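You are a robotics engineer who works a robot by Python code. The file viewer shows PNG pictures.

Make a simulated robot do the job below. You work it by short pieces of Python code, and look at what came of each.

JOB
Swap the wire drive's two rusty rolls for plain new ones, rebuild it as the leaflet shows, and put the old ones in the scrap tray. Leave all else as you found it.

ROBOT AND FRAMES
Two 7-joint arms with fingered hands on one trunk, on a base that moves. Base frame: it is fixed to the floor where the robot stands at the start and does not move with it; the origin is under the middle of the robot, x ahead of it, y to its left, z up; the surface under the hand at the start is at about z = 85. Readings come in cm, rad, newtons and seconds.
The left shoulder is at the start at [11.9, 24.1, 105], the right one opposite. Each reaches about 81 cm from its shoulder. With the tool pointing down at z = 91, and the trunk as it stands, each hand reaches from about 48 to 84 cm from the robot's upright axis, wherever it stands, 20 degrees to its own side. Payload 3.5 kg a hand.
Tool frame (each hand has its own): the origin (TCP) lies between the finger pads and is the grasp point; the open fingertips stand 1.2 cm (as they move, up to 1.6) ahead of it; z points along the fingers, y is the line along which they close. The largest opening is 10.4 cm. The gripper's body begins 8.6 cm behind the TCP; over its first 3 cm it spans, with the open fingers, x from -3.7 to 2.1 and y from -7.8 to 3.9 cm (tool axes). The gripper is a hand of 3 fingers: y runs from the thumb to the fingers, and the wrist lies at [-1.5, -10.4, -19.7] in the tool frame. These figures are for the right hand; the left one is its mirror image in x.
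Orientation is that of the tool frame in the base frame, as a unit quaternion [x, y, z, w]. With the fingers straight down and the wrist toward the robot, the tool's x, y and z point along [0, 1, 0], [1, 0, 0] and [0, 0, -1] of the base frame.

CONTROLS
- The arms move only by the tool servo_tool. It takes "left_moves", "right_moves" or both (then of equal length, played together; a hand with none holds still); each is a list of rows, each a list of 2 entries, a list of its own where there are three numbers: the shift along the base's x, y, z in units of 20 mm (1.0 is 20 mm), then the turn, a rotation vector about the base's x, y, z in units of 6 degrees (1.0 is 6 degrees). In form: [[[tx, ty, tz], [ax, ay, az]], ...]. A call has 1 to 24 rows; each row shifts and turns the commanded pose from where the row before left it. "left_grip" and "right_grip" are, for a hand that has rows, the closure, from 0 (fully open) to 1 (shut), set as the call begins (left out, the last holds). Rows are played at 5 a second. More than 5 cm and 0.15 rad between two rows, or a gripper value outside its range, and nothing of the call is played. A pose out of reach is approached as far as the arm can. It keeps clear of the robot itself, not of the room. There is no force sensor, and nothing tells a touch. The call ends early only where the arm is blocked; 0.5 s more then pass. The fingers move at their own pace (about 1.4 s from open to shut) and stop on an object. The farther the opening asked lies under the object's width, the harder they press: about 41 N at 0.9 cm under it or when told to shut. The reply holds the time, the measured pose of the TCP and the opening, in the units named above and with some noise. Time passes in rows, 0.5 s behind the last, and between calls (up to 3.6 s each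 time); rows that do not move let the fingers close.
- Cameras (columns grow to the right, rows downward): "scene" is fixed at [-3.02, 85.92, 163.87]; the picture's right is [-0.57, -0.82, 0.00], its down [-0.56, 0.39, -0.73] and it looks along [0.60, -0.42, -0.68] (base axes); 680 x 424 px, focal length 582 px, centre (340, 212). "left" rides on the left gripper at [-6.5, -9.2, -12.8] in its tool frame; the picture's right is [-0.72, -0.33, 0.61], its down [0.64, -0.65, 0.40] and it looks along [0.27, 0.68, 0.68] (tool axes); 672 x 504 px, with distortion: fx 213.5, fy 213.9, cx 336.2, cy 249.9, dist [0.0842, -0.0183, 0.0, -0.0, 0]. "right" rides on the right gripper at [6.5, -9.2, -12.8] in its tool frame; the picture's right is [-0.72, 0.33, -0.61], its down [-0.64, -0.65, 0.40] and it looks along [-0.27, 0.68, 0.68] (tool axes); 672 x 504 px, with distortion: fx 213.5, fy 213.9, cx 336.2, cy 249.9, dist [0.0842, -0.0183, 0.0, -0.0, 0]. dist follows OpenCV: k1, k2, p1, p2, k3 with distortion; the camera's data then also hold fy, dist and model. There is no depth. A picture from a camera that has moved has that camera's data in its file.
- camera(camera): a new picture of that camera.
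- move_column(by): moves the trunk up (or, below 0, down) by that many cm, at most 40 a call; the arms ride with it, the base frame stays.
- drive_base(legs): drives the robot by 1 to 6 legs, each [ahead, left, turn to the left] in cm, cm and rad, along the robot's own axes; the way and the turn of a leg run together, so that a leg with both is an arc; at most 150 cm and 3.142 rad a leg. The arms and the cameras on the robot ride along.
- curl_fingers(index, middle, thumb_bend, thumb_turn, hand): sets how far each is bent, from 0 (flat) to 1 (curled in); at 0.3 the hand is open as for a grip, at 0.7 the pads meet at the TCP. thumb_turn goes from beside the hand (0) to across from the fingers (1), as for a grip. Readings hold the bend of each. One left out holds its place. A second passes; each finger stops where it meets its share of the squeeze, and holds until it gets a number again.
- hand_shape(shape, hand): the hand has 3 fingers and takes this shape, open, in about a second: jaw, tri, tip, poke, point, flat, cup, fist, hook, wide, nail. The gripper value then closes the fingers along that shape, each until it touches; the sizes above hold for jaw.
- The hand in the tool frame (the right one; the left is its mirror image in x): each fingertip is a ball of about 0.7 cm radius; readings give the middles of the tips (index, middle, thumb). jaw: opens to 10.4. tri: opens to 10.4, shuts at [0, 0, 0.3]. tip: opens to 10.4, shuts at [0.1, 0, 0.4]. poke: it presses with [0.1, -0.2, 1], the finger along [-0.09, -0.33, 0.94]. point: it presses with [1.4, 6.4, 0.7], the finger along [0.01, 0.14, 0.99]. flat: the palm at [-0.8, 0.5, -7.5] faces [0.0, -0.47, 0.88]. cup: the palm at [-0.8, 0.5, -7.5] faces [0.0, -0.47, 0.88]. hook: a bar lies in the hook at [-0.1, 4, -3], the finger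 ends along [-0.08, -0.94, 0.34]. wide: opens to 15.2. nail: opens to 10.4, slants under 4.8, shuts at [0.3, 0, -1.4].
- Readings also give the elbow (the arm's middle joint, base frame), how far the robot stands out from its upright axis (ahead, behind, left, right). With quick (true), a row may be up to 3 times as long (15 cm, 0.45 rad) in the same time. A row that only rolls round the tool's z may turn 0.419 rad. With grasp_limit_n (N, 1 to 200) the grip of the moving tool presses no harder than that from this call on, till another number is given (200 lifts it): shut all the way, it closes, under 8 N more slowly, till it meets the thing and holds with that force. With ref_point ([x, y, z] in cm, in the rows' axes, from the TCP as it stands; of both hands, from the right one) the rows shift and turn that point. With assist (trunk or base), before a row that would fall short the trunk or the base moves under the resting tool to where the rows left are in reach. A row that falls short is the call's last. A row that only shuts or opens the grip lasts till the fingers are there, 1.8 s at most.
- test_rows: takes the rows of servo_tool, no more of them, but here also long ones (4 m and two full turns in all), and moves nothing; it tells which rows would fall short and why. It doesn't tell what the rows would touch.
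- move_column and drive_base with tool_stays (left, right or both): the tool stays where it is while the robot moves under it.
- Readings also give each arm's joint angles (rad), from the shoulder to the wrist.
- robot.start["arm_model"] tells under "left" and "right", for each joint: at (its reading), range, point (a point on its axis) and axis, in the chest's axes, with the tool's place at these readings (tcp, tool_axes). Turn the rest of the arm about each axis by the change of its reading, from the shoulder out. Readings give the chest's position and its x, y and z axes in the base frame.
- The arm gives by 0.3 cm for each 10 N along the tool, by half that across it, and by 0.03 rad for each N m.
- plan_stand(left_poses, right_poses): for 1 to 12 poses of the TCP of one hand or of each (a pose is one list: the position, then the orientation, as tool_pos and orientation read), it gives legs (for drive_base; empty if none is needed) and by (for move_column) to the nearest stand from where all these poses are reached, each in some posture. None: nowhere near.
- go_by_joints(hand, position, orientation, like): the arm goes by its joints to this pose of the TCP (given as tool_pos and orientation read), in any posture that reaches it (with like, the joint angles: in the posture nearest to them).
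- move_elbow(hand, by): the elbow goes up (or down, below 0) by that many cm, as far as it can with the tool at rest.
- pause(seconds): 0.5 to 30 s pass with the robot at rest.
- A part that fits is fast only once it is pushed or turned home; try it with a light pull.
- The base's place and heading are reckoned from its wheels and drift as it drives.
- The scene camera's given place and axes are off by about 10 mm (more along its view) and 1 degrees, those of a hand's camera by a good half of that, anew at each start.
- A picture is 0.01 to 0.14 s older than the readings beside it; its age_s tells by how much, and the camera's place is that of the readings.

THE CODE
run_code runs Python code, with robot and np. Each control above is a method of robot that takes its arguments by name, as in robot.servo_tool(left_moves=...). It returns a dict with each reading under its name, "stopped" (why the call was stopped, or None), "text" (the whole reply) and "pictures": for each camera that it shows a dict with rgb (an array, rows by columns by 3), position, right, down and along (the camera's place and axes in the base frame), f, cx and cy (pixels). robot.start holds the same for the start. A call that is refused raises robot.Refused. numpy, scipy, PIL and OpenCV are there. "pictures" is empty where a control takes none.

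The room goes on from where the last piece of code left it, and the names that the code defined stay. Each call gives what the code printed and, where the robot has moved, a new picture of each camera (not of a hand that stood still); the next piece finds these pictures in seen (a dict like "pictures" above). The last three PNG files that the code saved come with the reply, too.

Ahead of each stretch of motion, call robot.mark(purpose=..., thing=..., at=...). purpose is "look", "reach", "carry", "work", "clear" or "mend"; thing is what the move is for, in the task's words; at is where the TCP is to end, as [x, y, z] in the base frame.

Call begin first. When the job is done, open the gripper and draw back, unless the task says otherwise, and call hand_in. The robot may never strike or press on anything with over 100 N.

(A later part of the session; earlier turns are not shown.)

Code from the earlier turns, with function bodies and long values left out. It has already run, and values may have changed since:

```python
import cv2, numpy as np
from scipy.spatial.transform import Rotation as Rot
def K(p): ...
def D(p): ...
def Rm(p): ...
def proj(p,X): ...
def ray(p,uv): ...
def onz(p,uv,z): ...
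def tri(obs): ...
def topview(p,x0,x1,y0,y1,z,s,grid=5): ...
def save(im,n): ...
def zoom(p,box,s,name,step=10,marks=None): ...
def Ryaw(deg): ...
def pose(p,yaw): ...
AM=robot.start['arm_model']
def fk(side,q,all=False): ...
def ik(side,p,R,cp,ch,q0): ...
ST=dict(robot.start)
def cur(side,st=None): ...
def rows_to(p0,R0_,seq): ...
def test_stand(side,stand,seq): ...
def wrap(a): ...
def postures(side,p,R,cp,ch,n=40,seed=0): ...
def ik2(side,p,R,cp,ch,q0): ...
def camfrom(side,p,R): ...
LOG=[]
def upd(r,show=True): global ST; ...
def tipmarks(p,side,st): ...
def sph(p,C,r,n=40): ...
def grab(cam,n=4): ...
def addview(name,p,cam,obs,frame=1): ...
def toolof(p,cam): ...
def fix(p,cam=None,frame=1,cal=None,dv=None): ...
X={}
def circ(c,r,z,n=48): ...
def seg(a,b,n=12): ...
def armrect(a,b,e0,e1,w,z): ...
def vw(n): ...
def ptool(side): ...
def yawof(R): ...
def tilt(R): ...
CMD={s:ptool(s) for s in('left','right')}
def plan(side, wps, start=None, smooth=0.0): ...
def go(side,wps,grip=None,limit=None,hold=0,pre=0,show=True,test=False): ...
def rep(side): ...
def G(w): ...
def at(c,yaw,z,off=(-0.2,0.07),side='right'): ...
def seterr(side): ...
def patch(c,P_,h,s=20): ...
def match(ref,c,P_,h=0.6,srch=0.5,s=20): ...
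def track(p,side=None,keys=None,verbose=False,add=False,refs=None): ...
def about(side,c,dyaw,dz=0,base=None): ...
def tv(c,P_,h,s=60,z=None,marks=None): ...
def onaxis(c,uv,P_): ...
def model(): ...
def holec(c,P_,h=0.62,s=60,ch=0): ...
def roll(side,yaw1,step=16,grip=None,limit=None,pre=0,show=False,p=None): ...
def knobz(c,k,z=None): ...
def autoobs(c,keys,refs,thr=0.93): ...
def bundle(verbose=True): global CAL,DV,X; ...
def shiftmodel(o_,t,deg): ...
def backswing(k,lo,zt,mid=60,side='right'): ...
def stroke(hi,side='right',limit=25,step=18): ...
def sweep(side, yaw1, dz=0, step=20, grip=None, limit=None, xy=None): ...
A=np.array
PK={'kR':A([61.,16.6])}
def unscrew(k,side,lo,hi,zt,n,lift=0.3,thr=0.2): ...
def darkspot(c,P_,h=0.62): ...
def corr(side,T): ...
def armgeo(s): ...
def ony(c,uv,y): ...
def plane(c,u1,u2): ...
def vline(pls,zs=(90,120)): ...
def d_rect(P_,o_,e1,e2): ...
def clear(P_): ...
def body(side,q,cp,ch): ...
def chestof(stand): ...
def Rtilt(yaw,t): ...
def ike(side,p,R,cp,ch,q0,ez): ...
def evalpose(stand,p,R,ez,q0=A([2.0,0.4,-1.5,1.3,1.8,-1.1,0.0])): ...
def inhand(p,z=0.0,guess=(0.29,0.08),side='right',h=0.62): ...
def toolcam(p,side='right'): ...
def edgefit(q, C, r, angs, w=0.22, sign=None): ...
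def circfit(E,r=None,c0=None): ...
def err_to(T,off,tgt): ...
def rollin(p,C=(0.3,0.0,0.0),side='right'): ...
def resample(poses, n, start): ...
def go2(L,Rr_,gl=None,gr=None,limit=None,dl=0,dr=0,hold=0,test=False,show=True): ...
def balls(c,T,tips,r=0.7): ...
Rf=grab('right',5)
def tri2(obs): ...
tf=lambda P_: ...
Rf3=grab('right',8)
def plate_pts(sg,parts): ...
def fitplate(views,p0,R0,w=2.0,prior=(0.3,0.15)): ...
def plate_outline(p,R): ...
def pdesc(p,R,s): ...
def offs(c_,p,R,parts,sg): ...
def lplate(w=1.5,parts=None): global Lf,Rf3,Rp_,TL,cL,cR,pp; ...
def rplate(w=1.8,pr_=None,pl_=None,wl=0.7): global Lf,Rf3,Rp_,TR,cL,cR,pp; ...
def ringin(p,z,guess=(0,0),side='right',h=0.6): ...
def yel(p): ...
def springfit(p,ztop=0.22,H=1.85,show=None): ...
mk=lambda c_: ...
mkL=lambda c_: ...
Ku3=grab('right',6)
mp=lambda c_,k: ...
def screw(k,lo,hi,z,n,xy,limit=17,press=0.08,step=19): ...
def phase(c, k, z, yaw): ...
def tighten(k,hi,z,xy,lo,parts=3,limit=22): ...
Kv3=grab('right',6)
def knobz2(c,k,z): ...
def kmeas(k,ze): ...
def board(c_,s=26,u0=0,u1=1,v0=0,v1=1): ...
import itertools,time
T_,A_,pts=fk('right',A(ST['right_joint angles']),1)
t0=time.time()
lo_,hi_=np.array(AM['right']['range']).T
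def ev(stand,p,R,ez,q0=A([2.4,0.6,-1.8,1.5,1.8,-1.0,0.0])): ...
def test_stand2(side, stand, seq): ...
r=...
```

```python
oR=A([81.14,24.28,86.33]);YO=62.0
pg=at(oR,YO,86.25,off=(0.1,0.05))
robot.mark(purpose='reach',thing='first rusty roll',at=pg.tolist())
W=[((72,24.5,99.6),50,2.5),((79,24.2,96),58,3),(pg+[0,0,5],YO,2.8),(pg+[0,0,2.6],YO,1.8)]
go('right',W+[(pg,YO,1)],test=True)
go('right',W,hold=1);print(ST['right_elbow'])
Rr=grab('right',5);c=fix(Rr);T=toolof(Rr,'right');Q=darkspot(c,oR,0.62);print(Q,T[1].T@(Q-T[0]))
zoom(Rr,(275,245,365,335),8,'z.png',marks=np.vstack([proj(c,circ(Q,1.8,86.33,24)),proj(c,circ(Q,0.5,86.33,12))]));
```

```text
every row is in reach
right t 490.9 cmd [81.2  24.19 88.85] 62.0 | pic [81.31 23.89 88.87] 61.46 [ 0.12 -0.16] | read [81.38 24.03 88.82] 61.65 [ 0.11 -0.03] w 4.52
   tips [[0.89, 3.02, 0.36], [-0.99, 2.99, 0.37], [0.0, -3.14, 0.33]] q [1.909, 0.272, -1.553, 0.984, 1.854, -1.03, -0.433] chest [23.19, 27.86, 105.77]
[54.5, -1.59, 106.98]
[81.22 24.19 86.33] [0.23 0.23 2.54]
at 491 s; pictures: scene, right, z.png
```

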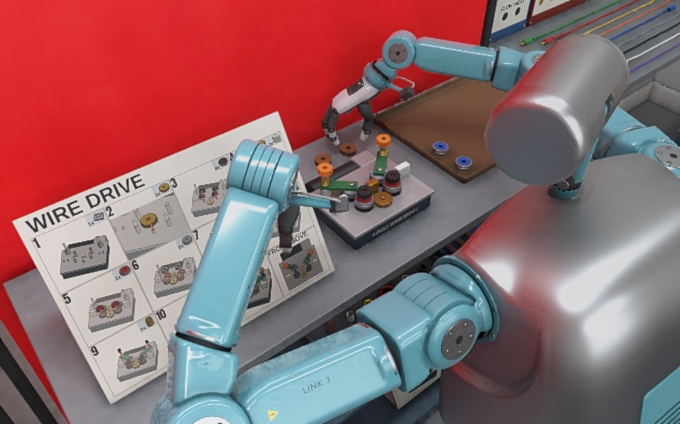

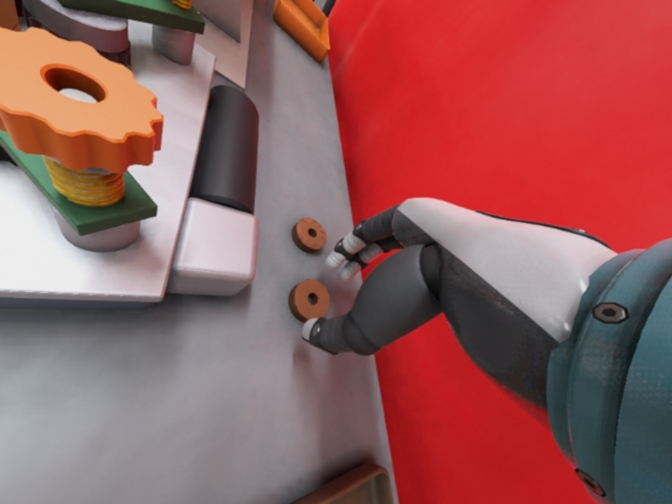

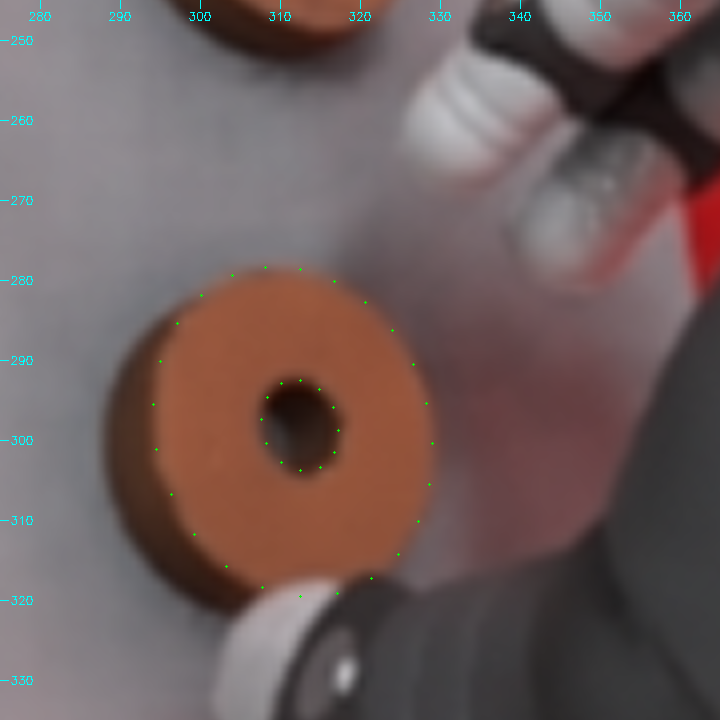

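```python
p=CMD['right'][0]+T[1]@A([0.13,0.18,0]);p[2]=86.25
go('right',[(p+[0,0,1.3],YO,1.3),(p,YO,0.65)],show=False)
go('right',[],grip=1.0,limit=9,hold=2)
Ro1=grab('right',4);o=rollin(Ro1,C=(0.1,0.05,0))
robot.mark(purpose='carry',thing='first rusty roll to the scrap tray',at=[79,77.5,87.6])
W=[(p+[0,0,1.2],YO,1.2),(p+[-0.6,1.0,6],YO+2,2.4),((79.3,30,96),68,2.5)]
go('right',W,test=True)
if ST['right_grip_width']>2.4: go('right',W)
print(ST['right_elbow'],[(k,ST[k]) for k in ST if 'base' in k or 'robot' in k or 'place' in k]);print(list(ST.keys()))
Ro2=grab('right',5);o=rollin(Ro2,C=(0.1,0.05,0));c,T=track(Ro2)
save(np.hstack([zoom(x,(285,250,365,330),7,None) for x in(Ro1,Ro2)]),'z.png')
```

```text
right t 493.5 cmd [81.18 24.41 86.25] 62.0 | pic [81.21 24.19 86.44] 61.56 [ 0.09 -0.07] | read [81.19 24.29 86.46] 61.51 [-0.03 -0.11] w 3.14
   tips [[0.96, 2.21, 0.45], [-0.98, 2.29, 0.44], [-0.05, -2.39, 0.29]] q [1.864, 0.274, -1.559, 1.0, 1.826, -0.99, -0.431] chest [23.2, 27.86, 105.77]
   hole [-0.03  0.04  0.51] rim [-0.03  0.02]
every row is in reach
right t 495.4 cmd [79.3 30.  96. ] 68.0 | pic [79.28 29.76 96.47] 67.60 [-0.    0.02] | read [79.24 29.88 96.46] 67.63 [0. 0.] w 2.95
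   tips [[0.96, 2.21, 0.45], [-0.8, 2.16, 0.38], [0.03, -2.3, 0.28]] q [2.03, 0.105, -1.478, 0.845, 1.909, -1.183, -0.464] chest [23.26, 28.06, 105.5]
[54.84, 3.37, 110.25] [('robot x, y, heading', [13.31, 28.09, -0.011])]
['stopped', 'text', 't', 'left_tool_pos', 'left_orientation', 'left_grip_width', 'left_shape', 'left_bend', 'left_fingertips', 'left_joint angles', 'left_elbow', 'right_tool_pos', 'right_orientation', 'right_grip_width', 'right_shape', 'right_bend', 'right_fingertips', 'right_joint angles', 'right_elbow', 'trunk travel left (down, up)', 'robot x, y, heading', 'stands out', 'chest position', 'chest axes', 'pictures', 'arm_model', "right joints allow a turn about the tool's z of", "left joints allow a turn about the tool's z of"]
   hole [-0.02  0.04  0.5 ] rim [ 0.02 -0.04]
  track n=5 med 0.50 px | true tool [79.28 29.7  96.46] yaw 67.63 [-0.01 -0.06] dv [-0.01 -0.06 -0.01]
at 495 s; pictures: scene, right, z.png
```

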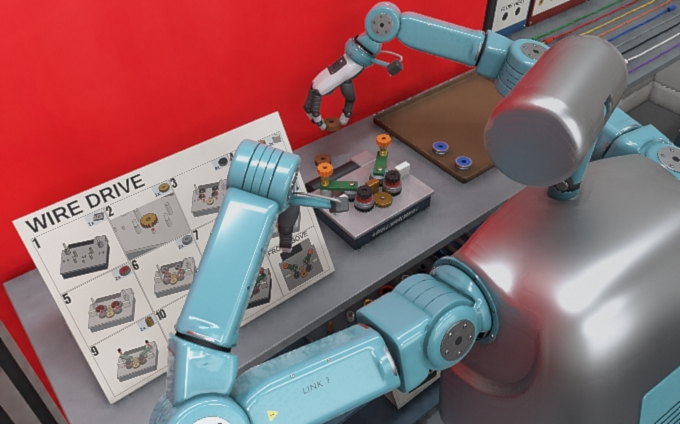

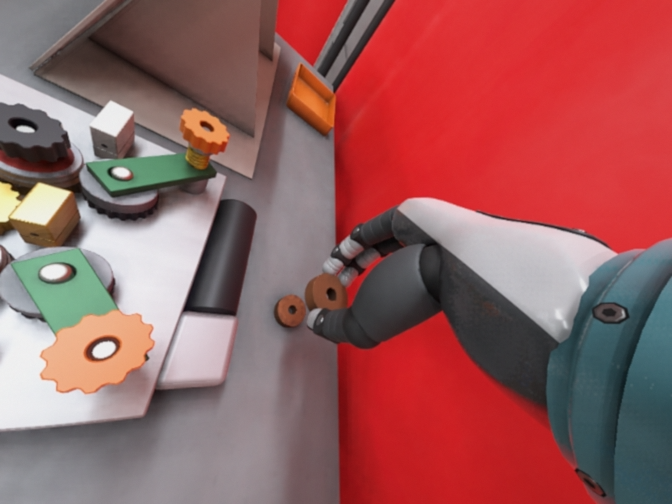

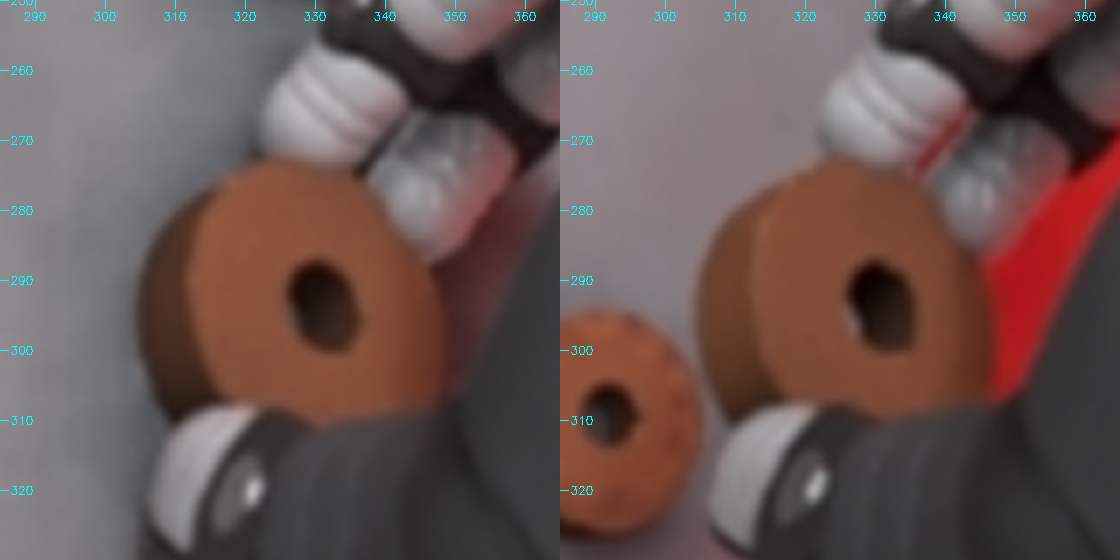

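```python
REFO=c;ca,cb=fix(Kv3),fix(Ku3);cc=fix(Rf3) 
save(np.hstack([zoom(Kv3,(0,0,336,220),2.4,None,step=20),zoom(Ku3,(0,0,220,220),2.4,None,step=20)]),'z.png')
print(ST['trunk travel left (down, up)'],robot.start['stands out'],[l['stands out'] for l in LOG[:6] if 'stands out' in l])
```

```text
[-15.0, 60.4] [54.3, 24.0, 60.9, 30.6] [[58.8, 24.0, 60.9, 45.5], [58.8, 24.0, 60.9, 45.4], [60.9, 24.0, 60.9, 42.5], [60.7, 24.0, 60.9, 42.6], [60.0, 24.0, 60.9, 42.5], [60.0, 24.0, 60.9, 42.5]]
at 495 s; pictures: z.png
```

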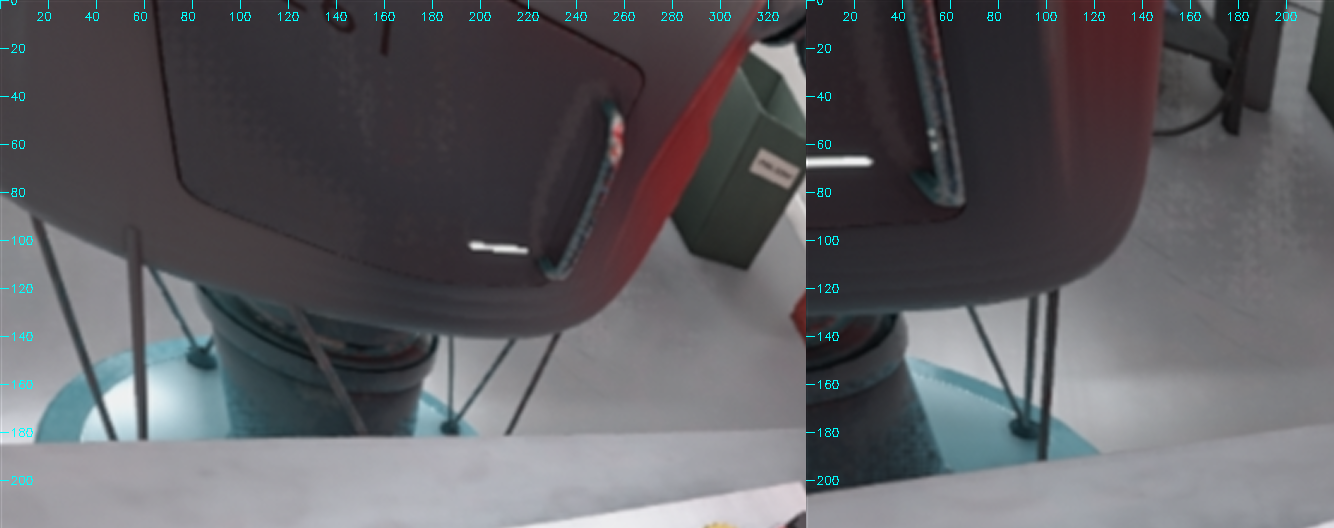

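```python
Pq,e_=tri2([(ca,(232,114)),(cb,(60,84))]);print(Pq,e_,'radius',np.hypot(Pq[0]-13.35,Pq[1]-28.05))
# silhouette rays at the trunk's left front corner: closest approach to the upright axis, and height there
for c_,uvs in((ca,[(255,128),(275,90),(300,40),(215,141)]),(cb,[(130,103),(146,50),(148,5),(100,122)])):
    for uv in uvs:
        Q,d=onaxis(c_,uv,A([13.35,28.05,0]));print(uv,Q,round(d,1))
```

```text
[29.74 37.22 80.11] [[0.2, 0.9], [-0.9, -1.6]] radius 18.778488868856066
(255, 128) [26.54 45.06 75.56] 21.5
(275, 90) [27.04 45.34 85.88] 22.0
(300, 40) [27.43 45.54 95.54] 22.5
(215, 141) [20.93 40.86 63.99] 14.9
(130, 103) [21.63 47.27 70.82] 20.9
(146, 50) [23.28 48.68 82.1 ] 22.9
(148, 5) [23.37 48.75 88.08] 23.0
(100, 122) [18.66 44.   62.84] 16.8
at 495 s; pictures: none, as the robot has not moved
```

```python
def leg_to(x,y,th):
    x0,y0,t0=ST['robot x, y, heading'];d=Rot.from_euler('z',-t0).as_matrix()[:2,:2]@[x-x0,y-y0];t=np.radians(th)-t0
    v=(t/2)/np.sin(t/2)*(Rot.from_euler('z',-t/2).as_matrix()[:2,:2]@d);return [float(v[0]),float(v[1]),float(t)]
lg=leg_to(16.2,32.5,26);print(lg)
r=robot.drive_base(legs=[lg],tool_stays='right');upd(r)
print(ST['robot x, y, heading'],ST['right_elbow'],ST['left_elbow'],ST['chest position']);print(r['text'][:300])
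```

```text
[3.8221591311882896, 3.7009748655256978, 0.4647856055185257]
stopped: None t 499.8
left [35.1, 75.85, 103.96] yaw -3.0 z [0.0, 0.003, -1.0] w 3.47 q [-0.005, 1.564, 1.155, 2.346, 1.977, -1.562, 0.386]
right [79.33, 30.04, 96.45] yaw 68.3 z [0.002, -0.002, -1.0] w 2.93 q [2.138, 1.197, -1.552, 1.775, 1.817, -1.185, -0.138]
[16.48, 32.32, 0.458] [61.37, -2.07, 108.58] [4.42, 86.98, 106.64] [25.25, 36.79, 105.42]
t: 499.8
left_tool_pos: [35.1, 75.85, 103.96]
left_orientation: [0.725, 0.688, 0.001, -0.001]
left_grip_width: 3.47
left_shape: tri
left_bend: [0.57, 0.57, 0.57, 1.0]
left_fingertips: [[-0.82, 2.37, 0.47], [0.9, 2.36, 0.34], [0.02, -2.49, 0.32]]
left_joint angles: [-0.005, 1.564, 1.155, 2.346, 1.977
at 500 s; pictures: scene, left
```

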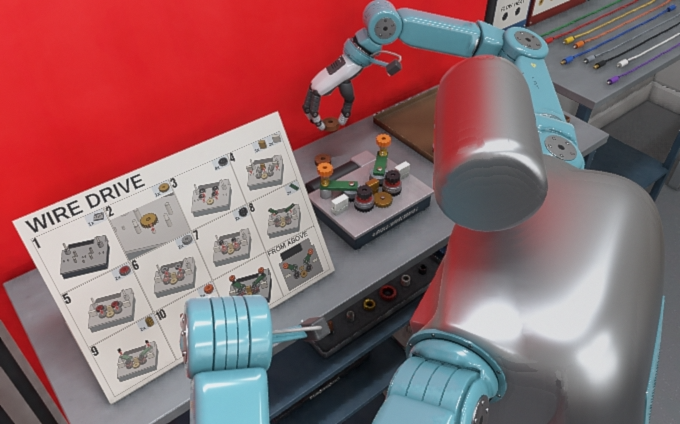

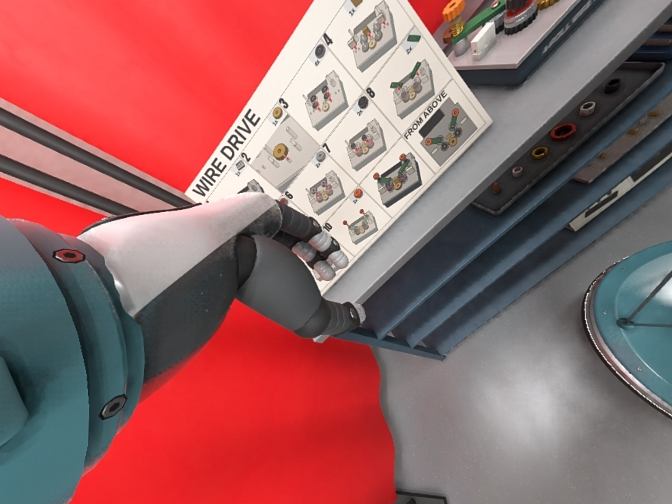

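```python
Lw=grab('left',3);cw=fix(Lw);cf=fix(Rf)
for uv in[(221,149),(249,146),(236,147)]: print('foot',onz(cf,uv,0))
for uv in[(397,492),(446,497)]: print('foot (left cam)',onz(cw,uv,0))
print('curtain hem, if 20 cm up',[onz(cw,uv,20).round(0) for uv in[(376,350),(385,420),(395,480)]])
save(np.hstack([zoom(Rf,(160,0,360,200),3.2,None,step=20),zoom(Lw,(300,304,500,504),3.2,None,step=20)]),'z.png')
```

```text
foot [ 11.77 124.27   0.  ]
foot [ 19.37 144.46   0.  ]
foot [ 15.43 134.81  -0.  ]
foot (left cam) [ 20.88 141.3   -0.  ]
foot (left cam) [ 14.03 122.92   0.  ]
curtain hem, if 20 cm up [array([ 60., 112.,  20.]), array([ 38., 122.,  20.]), array([ 24., 128.,  20.])]
at 500 s; pictures: z.png
```

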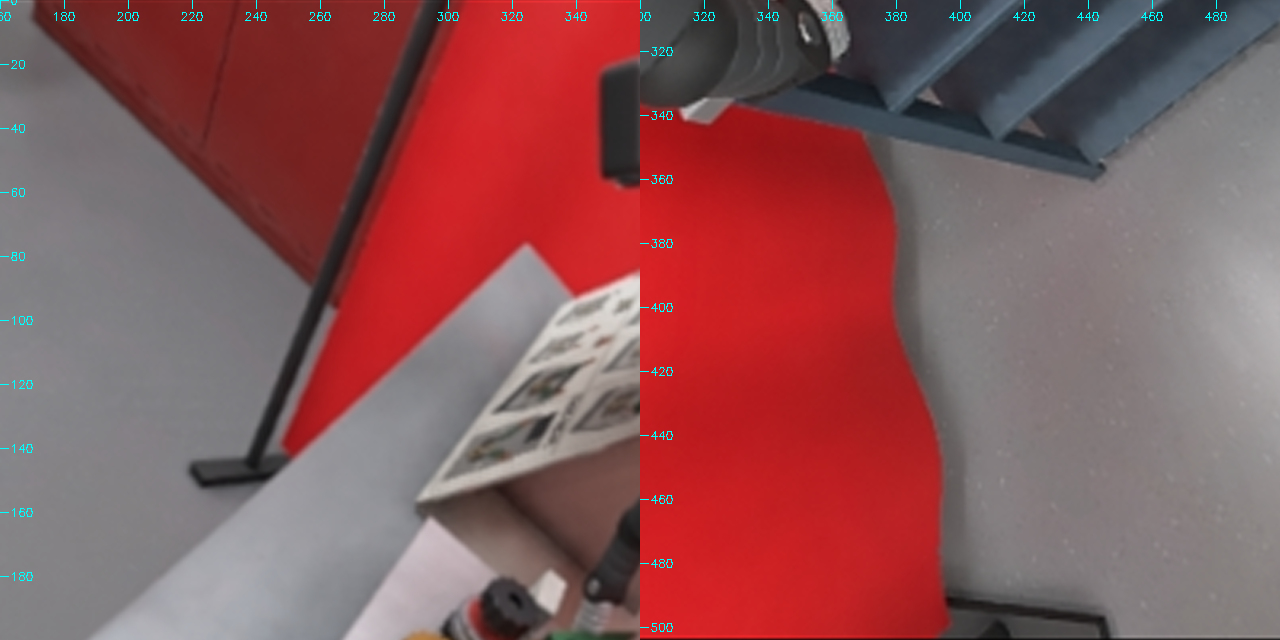

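```python
lg=leg_to(19.0,37.0,52);print(lg)
r=robot.drive_base(legs=[lg],tool_stays='right');upd(r)
print(ST['robot x, y, heading'],ST['right_elbow'],ST['left_elbow'],ST['chest position'],ST['chest axes'])
Ro3=grab('right',6);c=fix(Ro3);print(toolof(Ro3,'right')[0],yawof(toolof(Ro3,'right')[1]))
FE={'kL':X['kL'],'kR':X['kR'],'oL':PK['oL'],'pL':X['pL']+[0,0,0.1],'wLob':X['wLob'],'BR':X['BR']}
for k,uv,z in[('tray1',(332,133),87.9),('tray2',(301,64),87.9),('plate',(250,177),85.4),('mot',(237,318),89.3)]: FE[k]=onz(REFO,uv,z)
for k,P3 in FE.items():
    m=match(REFO,c,P3,h=1.0 if 'tray' not in k else 2.0,srch=2.0);print(k,P3,None if m is None else ((m[0]-P3)[:2],round(float(m[1]),2)))
```

```text
[4.949515360367129, 2.0581067199499916, 0.4495712110370514]
stopped: None t 504.4
left [16.34, 84.42, 103.89] yaw 23.4 z [0.001, 0.002, -1.0] w 3.47 q [-0.005, 1.562, 1.154, 2.346, 1.977, -1.56, 0.386]
right [79.37, 30.61, 96.36] yaw 68.8 z [0.0, 0.0, -1.0] w 3.01 q [2.271, 2.108, -1.356, 2.011, 1.848, -1.571, -0.312]
[18.46, 36.66, 0.919] [59.36, 5.58, 99.99] [-16.38, 80.65, 106.67] [24.63, 45.08, 105.44] [[0.5823, 0.7633, -0.2799], [-0.795, 0.6066, 0.0], [0.1698, 0.2225, 0.96]]
[79.47 30.42 96.55] 68.7108472314706
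kL [67.44 39.63 96.49] (array([0.1 , 0.15]), 1.0)
kR [68.38 24.92 96.49] None
oL [81.04 31.19 86.33] (array([0.15, 0.1 ]), 0.99)
pL [64.41 35.66 92.8 ] None
wLob [62.76 41.48 92.49] (array([0.09, 0.17]), 0.99)
BR [71.   22.3  89.46] None
tray1 [83.98 68.52 87.9 ] (array([0.21, 0.23]), 0.98)
tray2 [74.77 83.87 87.9 ] (array([0.14, 0.24]), 1.0)
plate [72.3  48.35 85.4 ] (array([0.13, 0.14]), 0.99)
mot [74.59 28.41 89.3 ] (array([0.13, 0.09]), 1.0)
at 504 s; pictures: scene, right, left
```

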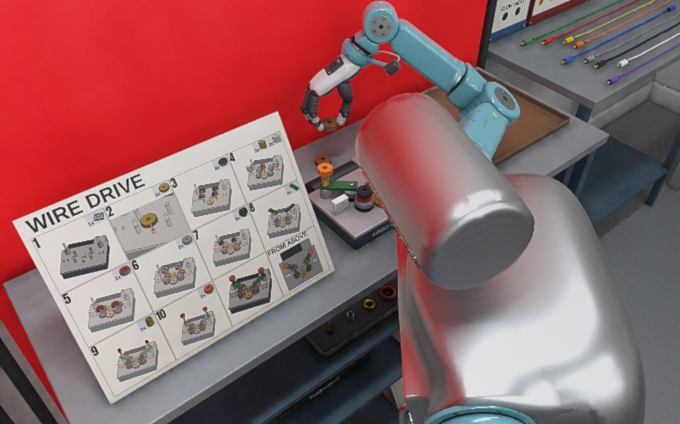

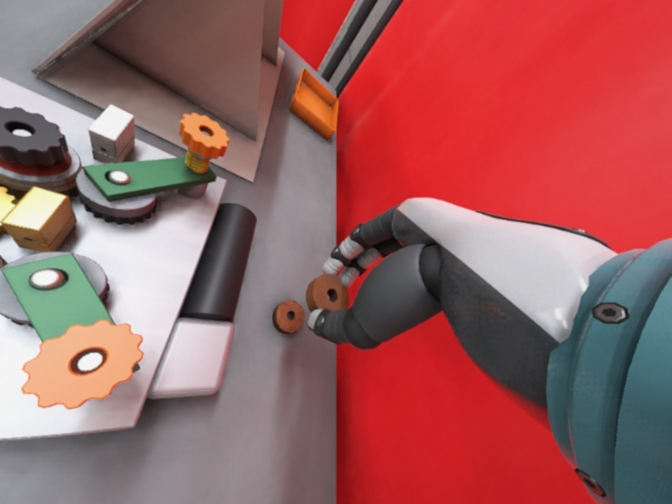

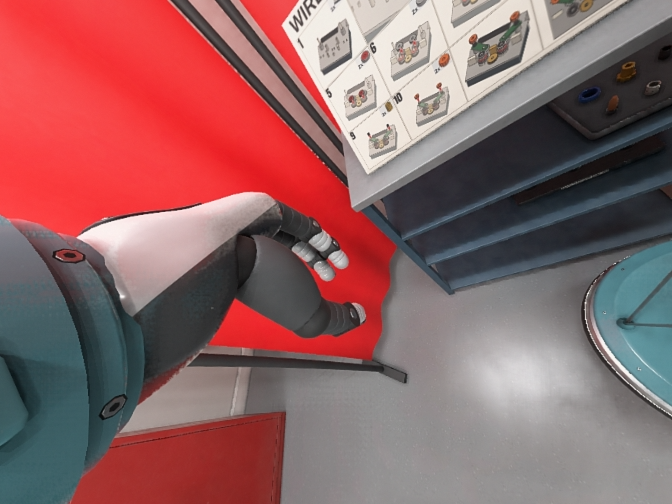

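```python
def jac(q,cp,ch):
    T0,A0=fk('right',q);J=np.zeros((6,7))
    for i in range(7):
        d=np.zeros(7);d[i]=1e-4;T1,A1=fk('right',q+d);J[:3,i]=ch@(T1-T0)/1e-4/100;J[3:,i]=ch@Rot.from_matrix(A1@A0.T).as_rotvec()/1e-4
    return J,cp+ch@T0,ch@A0
def follow(q,poses,cp,ch):
    out=[]
    for p,R in poses:
        for it in range(4):
            J,T0,A0=jac(q,cp,ch);e=np.r_[(p-T0)/100,Rot.from_matrix(R@A0.T).as_rotvec()]
            q=np.clip(q+J.T@np.linalg.solve(J@J.T+1e-6*np.eye(6),e),lo_,hi_)
        out.append(q.copy())
    return out
def chest_now(): return A(ST['chest position']),A(ST['chest axes']).T
def report(q,cp,ch,tag=''):
    bd,el=body('right',q,cp,ch);cl={k:(clear(v[0])-v[1]).min(0) for k,v in bd.items()};M=np.array(list(cl.values()));ks=list(cl)
    print(tag,'el',el.round(0),'board %.1f(%s) curtain %.1f(%s) knobs %.1f(%s)'%sum([(M[:,i].min(),ks[M[:,i].argmin()]) for i in range(3)],()),q.round(2))
# check the solver on the last base move
q=A([2.138,1.197,-1.552,1.775,1.817,-1.185,-0.138]);pR_,RR_=cur('right')
for a in np.linspace(0,1,12)[1:]:
    cp,ch=chestof((16.48+2*a,32.32+4.34*a,26.2+26.4*a));q=follow(q,[(pR_,RR_)],cp,ch)[0]
print('predicted',q.round(2),'real',ST['right_joint angles'])
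cp,ch=chest_now();CMD['right']=(A([79.4,30.5,96.2]),Ryaw(68.8));CMD['left']=cur('left')
WT=[((79.8,42,94.5),Rtilt(77,9),3),((80,53,93.5),Rtilt(82,16),3),((79.9,63,93),Rtilt(83,18),2.5),((79.5,72,92.3),Rtilt(83,18),2.5),((79.1,78,91.3),Rtilt(82,18),2),((79.0,78.6,87.6),Rtilt(82,18),1)]
ps=plan('right',WT)
for ez in(100,104,106):
    q0,e=ike('right',*CMD['right'],cp,ch,A(ST['right_joint angles']),ez);print('start elbow',ez)
    qs=follow(q0,ps,cp,ch)
    for i in list(range(1,len(ps),3))+[len(ps)-1]: report(qs[i],cp,ch,str(ps[i][0].round(0)))
```

```text
predicted [ 2.27  2.1  -1.37  2.02  1.84 -1.55 -0.31] real [2.271, 2.108, -1.356, 2.011, 1.848, -1.571, -0.312]
start elbow 100
[80. 36. 95.] el [ 61.   7. 100.] board 14.8(hand) curtain 5.5(wrist) knobs 8.6(fore) [ 2.3   2.05 -1.48  2.06  1.85 -1.4  -0.3 ]
[80. 45. 94.] el [ 64.   9. 101.] board 11.4(flange) curtain 4.3(wrist) knobs 5.9(fore) [ 2.3   1.91 -1.65  2.08  1.83 -1.14 -0.27]
[80. 53. 94.] el [ 68.  13. 104.] board 6.6(cam) curtain 3.1(wrist) knobs 4.9(fore) [ 2.28  1.72 -1.78  2.05  1.8  -0.87 -0.23]
[80. 59. 93.] el [ 71.  17. 106.] board 3.7(cam) curtain 2.7(wrist) knobs 4.2(upper) [ 2.24  1.54 -1.83  1.99  1.72 -0.74 -0.11]
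[80. 65. 93.] el [ 73.  22. 107.] board 3.9(cam) curtain 2.5(wrist) knobs 4.1(upper) [ 2.2   1.34 -1.86  1.89  1.65 -0.64  0.01]
[80. 72. 92.] el [ 75.  28. 109.] board 3.0(cam) curtain 2.4(wrist) knobs 5.6(upper) [ 2.16  1.12 -1.87  1.74  1.59 -0.57  0.13]
[79. 76. 92.] el [ 75.  33. 109.] board 3.9(fore) curtain 2.7(wrist) knobs 6.9(upper) [ 2.12  0.97 -1.88  1.63  1.54 -0.53  0.21]
[79. 78. 89.] el [ 75.  35. 109.] board 3.9(fore) curtain 2.8(wrist) knobs 5.9(upper) [ 2.08  0.91 -1.9   1.58  1.5  -0.48  0.25]
[79. 79. 88.] el [ 75.  35. 108.] board 4.5(fore) curtain 2.9(wrist) knobs 5.3(upper) [ 2.05  0.9  -1.91  1.56  1.46 -0.44  0.28]
start elbow 104
[80. 36. 95.] el [ 60.   6. 104.] board 14.8(hand) curtain 5.5(wrist) knobs 9.0(cam) [ 2.    2.08 -1.32  2.06  1.94 -1.26 -0.35]
[80. 45. 94.] el [ 64.   8. 104.] board 11.4(flange) curtain 4.3(wrist) knobs 7.4(fore) [ 2.    1.92 -1.43  2.08  1.9  -1.03 -0.31]
[80. 53. 94.] el [ 68.  12. 105.] board 6.6(cam) curtain 3.1(wrist) knobs 5.2(cam) [ 1.97  1.72 -1.51  2.05  1.83 -0.83 -0.25]
[80. 59. 93.] el [ 71.  17. 105.] board 3.7(cam) curtain 2.7(wrist) knobs 4.0(upper) [ 1.95  1.54 -1.53  1.99  1.72 -0.75 -0.11]
[80. 65. 93.] el [ 73.  22. 106.] board 3.9(cam) curtain 2.5(wrist) knobs 2.7(upper) [ 1.93  1.35 -1.55  1.89  1.6  -0.7   0.02]
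[80. 72. 92.] el [ 75.  28. 106.] board 3.0(cam) curtain 2.4(wrist) knobs 3.8(upper) [ 1.92  1.14 -1.57  1.74  1.51 -0.68  0.12]
[79. 76. 92.] el [ 75.  33. 106.] board 4.4(cam) curtain 2.7(wrist) knobs 4.9(upper) [ 1.91  0.99 -1.58  1.63  1.45 -0.66  0.19]
[79. 78. 89.] el [ 75.  34. 105.] board 5.0(fore) curtain 2.8(wrist) knobs 3.8(upper) [ 1.88  0.93 -1.6   1.58  1.4  -0.61  0.22]
[79. 79. 88.] el [ 75.  35. 105.] board 5.5(fore) curtain 2.9(wrist) knobs 3.3(upper) [ 1.84  0.92 -1.61  1.56  1.37 -0.57  0.24]
start elbow 106
[80. 36. 95.] el [ 59.   5. 106.] board 14.8(hand) curtain 5.5(wrist) knobs 9.0(cam) [ 1.87  2.09 -1.25  2.06  1.99 -1.19 -0.38]
[80. 45. 94.] el [ 63.   8. 105.] board 11.4(flange) curtain 4.3(wrist) knobs 8.0(fore) [ 1.86  1.92 -1.34  2.08  1.93 -0.98 -0.33]
[80. 53. 94.] el [ 68.  12. 105.] board 6.6(cam) curtain 3.1(wrist) knobs 5.2(cam) [ 1.83  1.72 -1.39  2.05  1.85 -0.81 -0.25]
[80. 59. 93.] el [ 71.  17. 105.] board 3.7(cam) curtain 2.7(wrist) knobs 4.0(upper) [ 1.82  1.54 -1.39  1.99  1.71 -0.76 -0.11]
[80. 65. 93.] el [ 74.  22. 105.] board 3.9(cam) curtain 2.5(wrist) knobs 2.1(upper) [ 1.81  1.35 -1.41  1.89  1.58 -0.73  0.02]
[80. 72. 92.] el [ 75.  28. 105.] board 3.0(cam) curtain 2.4(wrist) knobs 2.8(upper) [ 1.82  1.13 -1.43  1.74  1.48 -0.73  0.12]
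[79. 76. 92.] el [ 75.  33. 105.] board 4.4(cam) curtain 2.7(wrist) knobs 4.1(upper) [ 1.82  0.99 -1.44  1.63  1.41 -0.71  0.18]
[79. 78. 89.] el [ 75.  34. 104.] board 5.4(cam) curtain 2.8(wrist) knobs 2.9(upper) [ 1.78  0.93 -1.46  1.58  1.36 -0.67  0.2 ]
[79. 79. 88.] el [ 75.  35. 103.] board 5.9(fore) curtain 2.9(wrist) knobs 2.4(upper) [ 1.75  0.92 -1.48  1.56  1.33 -0.63  0.21]
at 504 s; pictures: none, as the robot has not moved
```

```python
W=[((79.8,42,94.5),Rtilt(77,9),3),((80,53,93.5),Rtilt(82,16),3),((79.9,61,93),Rtilt(83,18),2.2)]
go('right',W,test=True);go('right',W,hold=1)
report(A(ST['right_joint angles']),*chest_now());print(ST['right_elbow'])
Rw1=grab('right',6);cw1=fix(Rw1);o=rollin(Rw1,C=(0.0,0.0,0))
save(topview(cw1,68,92,62,92,87.9,30,2),'z.png')
```

```text
every row is in reach
right t 507.4 cmd [79.9 61.  93. ] 83.0 | pic [79.92 61.26 93.32] 83.00 [ 2.1  17.56] | read [79.88 61.26 93.35] 83.14 [ 2.07 17.56] w 2.98
   tips [[0.87, 2.08, 0.45], [-0.87, 2.16, 0.32], [-0.02, -2.31, 0.35]] q [2.084, 1.473, -1.689, 1.955, 1.695, -0.707, -0.072] chest [24.56, 44.88, 105.72]
 el [ 72.  18. 106.] board 3.4(cam) curtain 2.6(wrist) knobs 4.0(upper) [ 2.08  1.47 -1.69  1.96  1.7  -0.71 -0.07]
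[71.89, 18.44, 106.15]
   hole [-0.13  0.02  0.51] rim [-0.09  0.01]
at 507 s; pictures: scene, right, z.png
```

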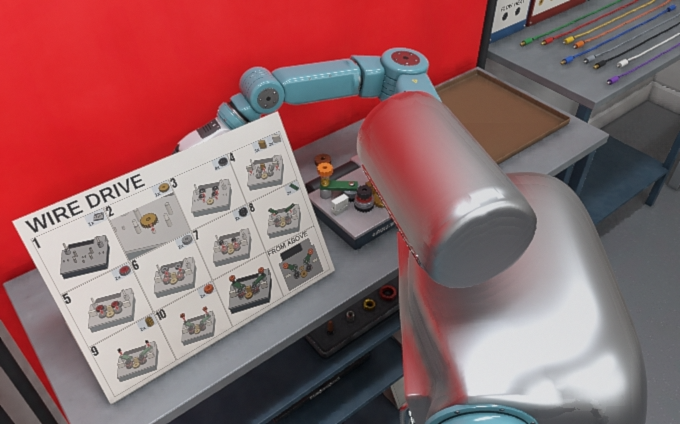

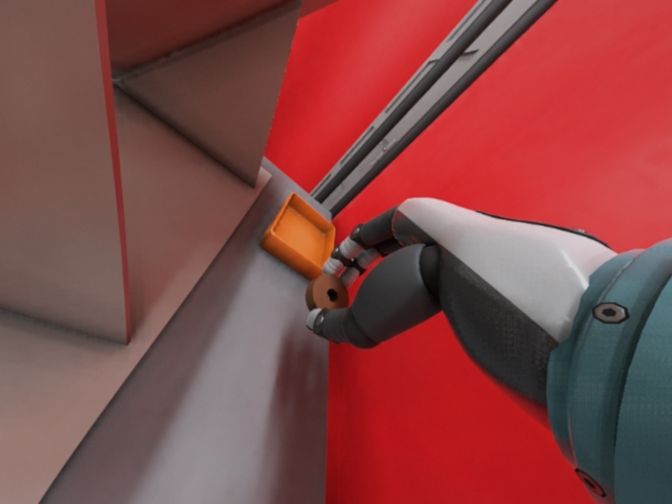

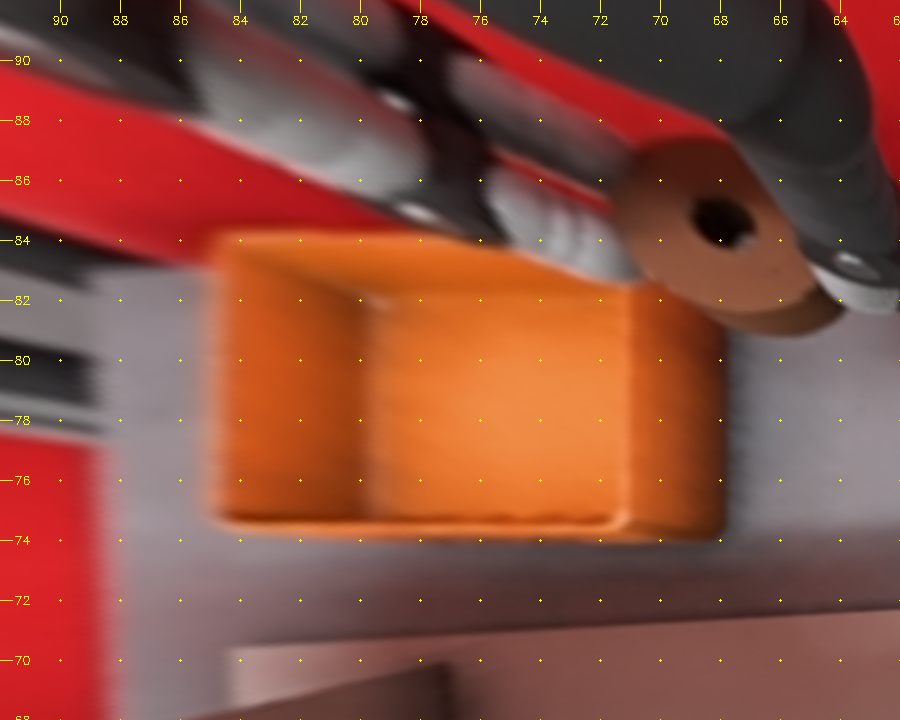

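```python
cp,ch=chest_now();q0=A(ST['right_joint angles'])
D1=(A([80.0,79.7,87.25]),Rtilt(79,15));D2=(A([77.7,77.2,87.25]),Rtilt(85,15))
W1=[((79.8,70,92.6),Rtilt(83,18),2.5),((79.9,77.5,91.5),Rtilt(80,16),2.5),(D1[0]+[0,-0.1,2.6],D1[1],1.6),(D1[0],D1[1],0.7)]
WB=[(D1[0]+[0,-0.1,3.2],D1[1],1.2),((79.8,70,92.6),Rtilt(83,18),3),((79.9,61,93),Rtilt(83,18),3),((80,53,93.5),Rtilt(82,16),3),((80.6,41,93.5),Rtilt(78,6),3),((81.3,32,91.5),Ryaw(76),3),((81.3,31.2,86.3),Ryaw(76),1.5)]
ps=plan('right',W1+WB);qs=follow(q0,ps,cp,ch)
for i in list(range(0,len(ps),2))+[len(ps)-1]: report(qs[i],cp,ch,str(ps[i][0].round(1)))
zoom(Rw1,(250,180,350,290),8,'z.png');
for uv in[(287,207),(327,236)]: print(onaxis(cw1,uv,A([75,84.5,0])) if uv[0]<300 else onaxis(cw1,uv,A([83.8,84.5,0])))
```

```text
[79.9 63.2 92.9] el [ 73.  20. 106.] board 3.8(cam) curtain 2.5(wrist) knobs 3.7(upper) [ 2.07  1.41 -1.7   1.92  1.65 -0.68 -0.03]
[79.8 67.8 92.7] el [ 74.  24. 107.] board 2.8(cam) curtain 2.3(wrist) knobs 4.0(upper) [ 2.05  1.26 -1.72  1.83  1.59 -0.64  0.06]
[79.8 71.9 92.3] el [ 75.  28. 108.] board 3.2(cam) curtain 2.3(wrist) knobs 4.9(upper) [ 2.04  1.12 -1.73  1.73  1.54 -0.63  0.14]
[79.9 75.6 91.8] el [ 75.  32. 108.] board 4.2(fore) curtain 2.4(wrist) knobs 6.4(upper) [ 2.03  0.99 -1.74  1.62  1.5  -0.63  0.22]
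[80.  78.6 90.7] el [ 75.  35. 108.] board 3.7(fore) curtain 2.5(wrist) knobs 5.3(upper) [ 2.01  0.89 -1.75  1.51  1.47 -0.62  0.26]
[80.  79.6 89.2] el [ 75.  37. 108.] board 3.8(fore) curtain 2.4(wrist) knobs 4.7(upper) [ 1.98  0.84 -1.76  1.47  1.45 -0.6   0.27]
[80.  79.7 87.9] el [ 75.  37. 107.] board 4.1(fore) curtain 2.4(wrist) knobs 4.3(upper) [ 1.96  0.84 -1.77  1.47  1.43 -0.57  0.28]
[80.  79.7 88.3] el [ 75.  37. 107.] board 4.0(fore) curtain 2.4(wrist) knobs 4.5(upper) [ 1.97  0.84 -1.77  1.47  1.44 -0.58  0.28]
[80.  79.6 90.4] el [ 75.  37. 108.] board 3.4(fore) curtain 2.4(wrist) knobs 5.1(upper) [ 2.    0.85 -1.75  1.47  1.47 -0.62  0.26]
[79.9 74.8 91.5] el [ 75.  31. 108.] board 4.4(fore) curtain 2.3(wrist) knobs 6.0(upper) [ 2.03  1.02 -1.74  1.64  1.5  -0.62  0.2 ]
[79.8 70.  92.6] el [ 75.  26. 107.] board 2.6(cam) curtain 2.2(wrist) knobs 4.4(upper) [ 2.05  1.19 -1.72  1.78  1.58 -0.63  0.09]
[79.8 65.5 92.8] el [ 73.  22. 107.] board 3.8(cam) curtain 2.4(wrist) knobs 3.7(upper) [ 2.07  1.34 -1.71  1.88  1.62 -0.66  0.02]
[79.9 61.  93. ] el [ 72.  18. 106.] board 3.7(cam) curtain 2.6(wrist) knobs 4.0(upper) [ 2.08  1.48 -1.7   1.96  1.69 -0.7  -0.08]
[80.  55.7 93.3] el [ 69.  14. 105.] board 5.0(cam) curtain 2.9(wrist) knobs 5.2(upper) [ 2.11  1.64 -1.67  2.02  1.77 -0.79 -0.18]
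[80.1 50.6 93.5] el [ 67.  11. 104.] board 8.1(cam) curtain 3.2(wrist) knobs 5.6(cam) [ 2.13  1.77 -1.64  2.05  1.83 -0.91 -0.26]
[80.4 45.8 93.5] el [ 65.   9. 103.] board 11.3(cam) curtain 3.3(wrist) knobs 6.5(fore) [ 2.15  1.86 -1.59  2.05  1.85 -1.06 -0.3 ]
[80.6 41.  93.5] el [ 63.   8. 103.] board 13.8(hand) curtain 3.4(wrist) knobs 7.5(fore) [ 2.15  1.95 -1.53  2.03  1.87 -1.2  -0.36]
[80.9 36.5 92.5] el [ 61.   6. 102.] board 16.7(hand) curtain 3.2(wrist) knobs 6.9(cam) [ 2.15  2.03 -1.52  2.    1.88 -1.28 -0.45]
[81.3 32.  91.5] el [ 59.   5. 102.] board 17.6(upper) curtain 3.0(wrist) knobs 6.3(cam) [ 2.14  2.1  -1.5   1.95  1.89 -1.36 -0.54]
[81.3 31.6 88.9] el [ 58.   5. 101.] board 17.6(upper) curtain 3.0(wrist) knobs 4.0(cam) [ 2.13  2.13 -1.58  1.96  1.87 -1.3  -0.59]
[81.3 31.2 86.3] el [ 58.   5. 101.] board 17.6(upper) curtain 3.1(wrist) knobs 2.0(cam) [ 2.14  2.16 -1.66  1.96  1.85 -1.23 -0.63]
[81.3 31.2 86.3] el [ 58.   5. 101.] board 17.6(upper) curtain 3.1(wrist) knobs 2.0(cam) [ 2.14  2.16 -1.66  1.96  1.85 -1.23 -0.63]
(array([75.36, 84.46, 85.03]), np.float64(0.3576625427826061))
(array([84.32, 84.31, 85.6 ]), np.float64(0.5566947903299526))
at 507 s; pictures: z.png
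```

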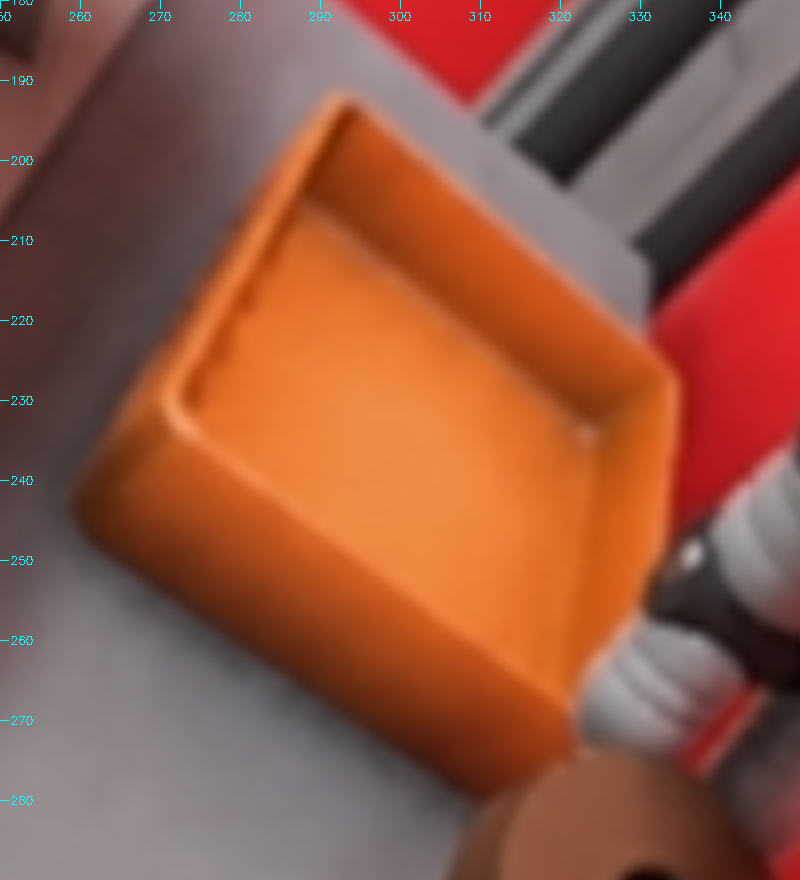

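```python
go('right',W1[:3],test=True);go('right',W1[:3],hold=1)
report(A(ST['right_joint angles']),*chest_now())
Rw2=grab('right',6);cw2=fix(Rw2);T=toolof(Rw2,'right');o=rollin(Rw2,C=(0.0,0.0,0))
obs={'near-left rim corner':((271.5,230.5),None),'far-left rim corner':((293,192),None)}
save(topview(cw2,70,90,66,90,87.9,32,2),'z.png');zoom(Rw2,(200,180,400,400),4,'z2.png',step=20);
```

```text
every row is in reach
right t 510.1 cmd [80.   79.6  89.85] 79.0 | pic [79.97 79.52 90.15] 78.98 [ 2.86 14.54] | read [79.94 79.61 90.26] 79.03 [ 3.01 14.66] w 2.88
   tips [[0.87, 2.08, 0.45], [-0.89, 2.19, 0.36], [-0.1, -2.32, 0.29]] q [1.981, 0.852, -1.726, 1.478, 1.449, -0.632, 0.271] chest [24.55, 44.87, 105.77]
 el [ 75.  37. 108.] board 3.6(fore) curtain 2.6(wrist) knobs 4.8(upper) [ 1.98  0.85 -1.73  1.48  1.45 -0.63  0.27]
   hole [-0.14 -0.01  0.5 ] rim [-0.13  0.04]
at 510 s; pictures: scene, right, z.png, z2.png
```

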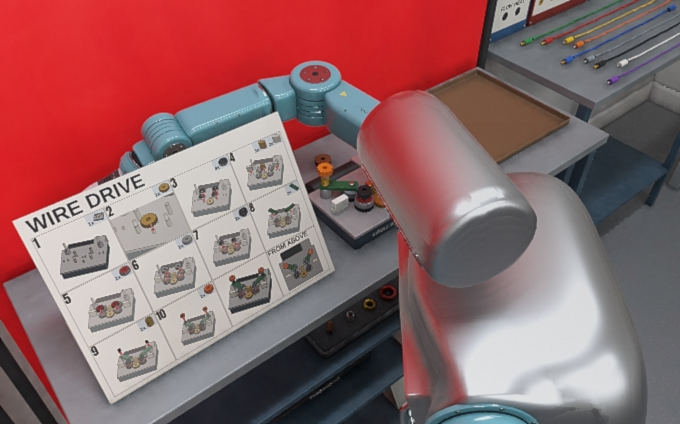

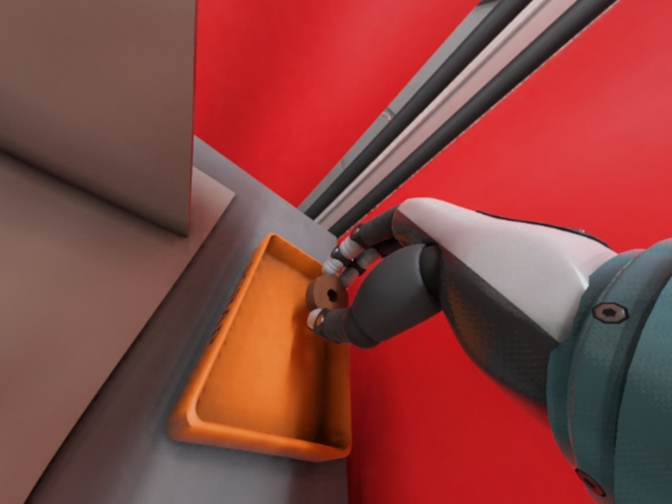

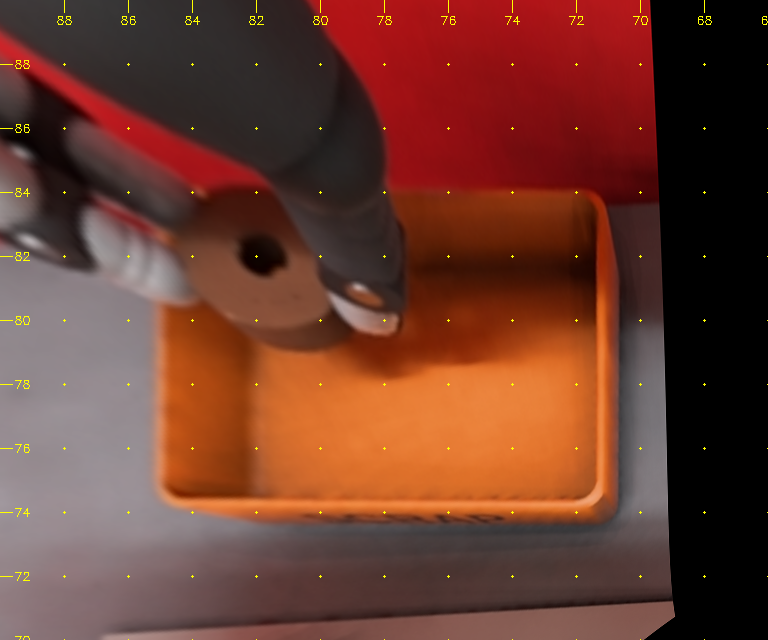

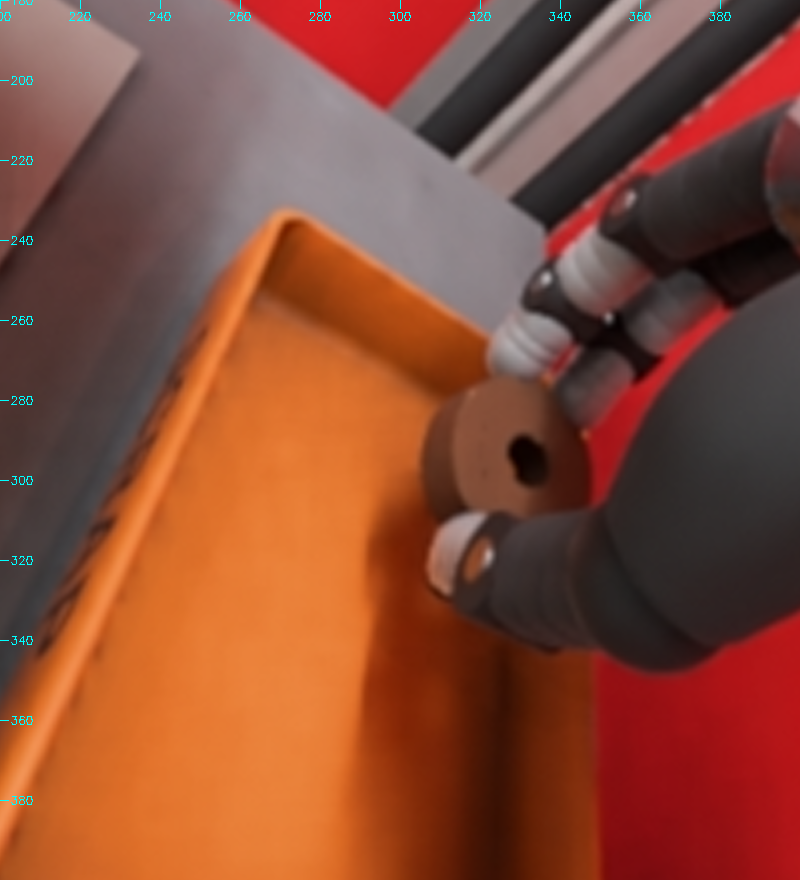

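```python
p=A([80.0,79.85,87.05]);Rd_=D1[1]
go('right',[(p+[0,0,1.0],Rd_,0.95),(p,Rd_,0.5)],show=True)
robot.mark(purpose='clear',thing='first rusty roll',at=(p+[0,-0.2,3.4]).tolist())
go('right',[(p+[0,0,0.7],Rd_,0.7),(p+[0,-0.2,3.4],Rd_,1.4)],grip=G(4.4),pre=2,show=True)
Rw3=grab('right',5);cw3=fix(Rw3);Q=darkspot(cw3,(80.1,80,86.75),0.9);print(Q)
zoom(Rw3,(240,220,380,380),5,'z.png',step=20,marks=proj(cw3,circ(Q,1.8,86.75,24)) if np.isfinite(Q).all() else None);
```

```text
right t 511.2 cmd [80.   79.85 87.05] 79.0 | pic [80.16 79.86 87.32] 78.86 [ 2.93 14.6 ] | read [80.17 79.91 87.25] 79.03 [ 3.01 14.66] w 2.88
   tips [[0.87, 2.08, 0.45], [-0.89, 2.19, 0.36], [-0.1, -2.32, 0.29]] q [1.944, 0.834, -1.765, 1.454, 1.422, -0.564, 0.284] chest [24.57, 44.87, 105.75]
right t 513.4 cmd [80.   79.65 90.45] 79.0 | pic [79.97 79.64 90.82] 79.03 [ 2.93 14.54] | read [79.9  79.68 90.78] 79.03 [ 3.01 14.66] w 4.37
   tips [[0.92, 2.95, 0.46], [-0.87, 2.89, 0.43], [0.0, -2.97, 0.28]] q [1.995, 0.843, -1.728, 1.468, 1.464, -0.642, 0.262] chest [24.56, 44.86, 105.75]
[80.33 80.11 86.75]
at 513 s; pictures: scene, right, z.png
```

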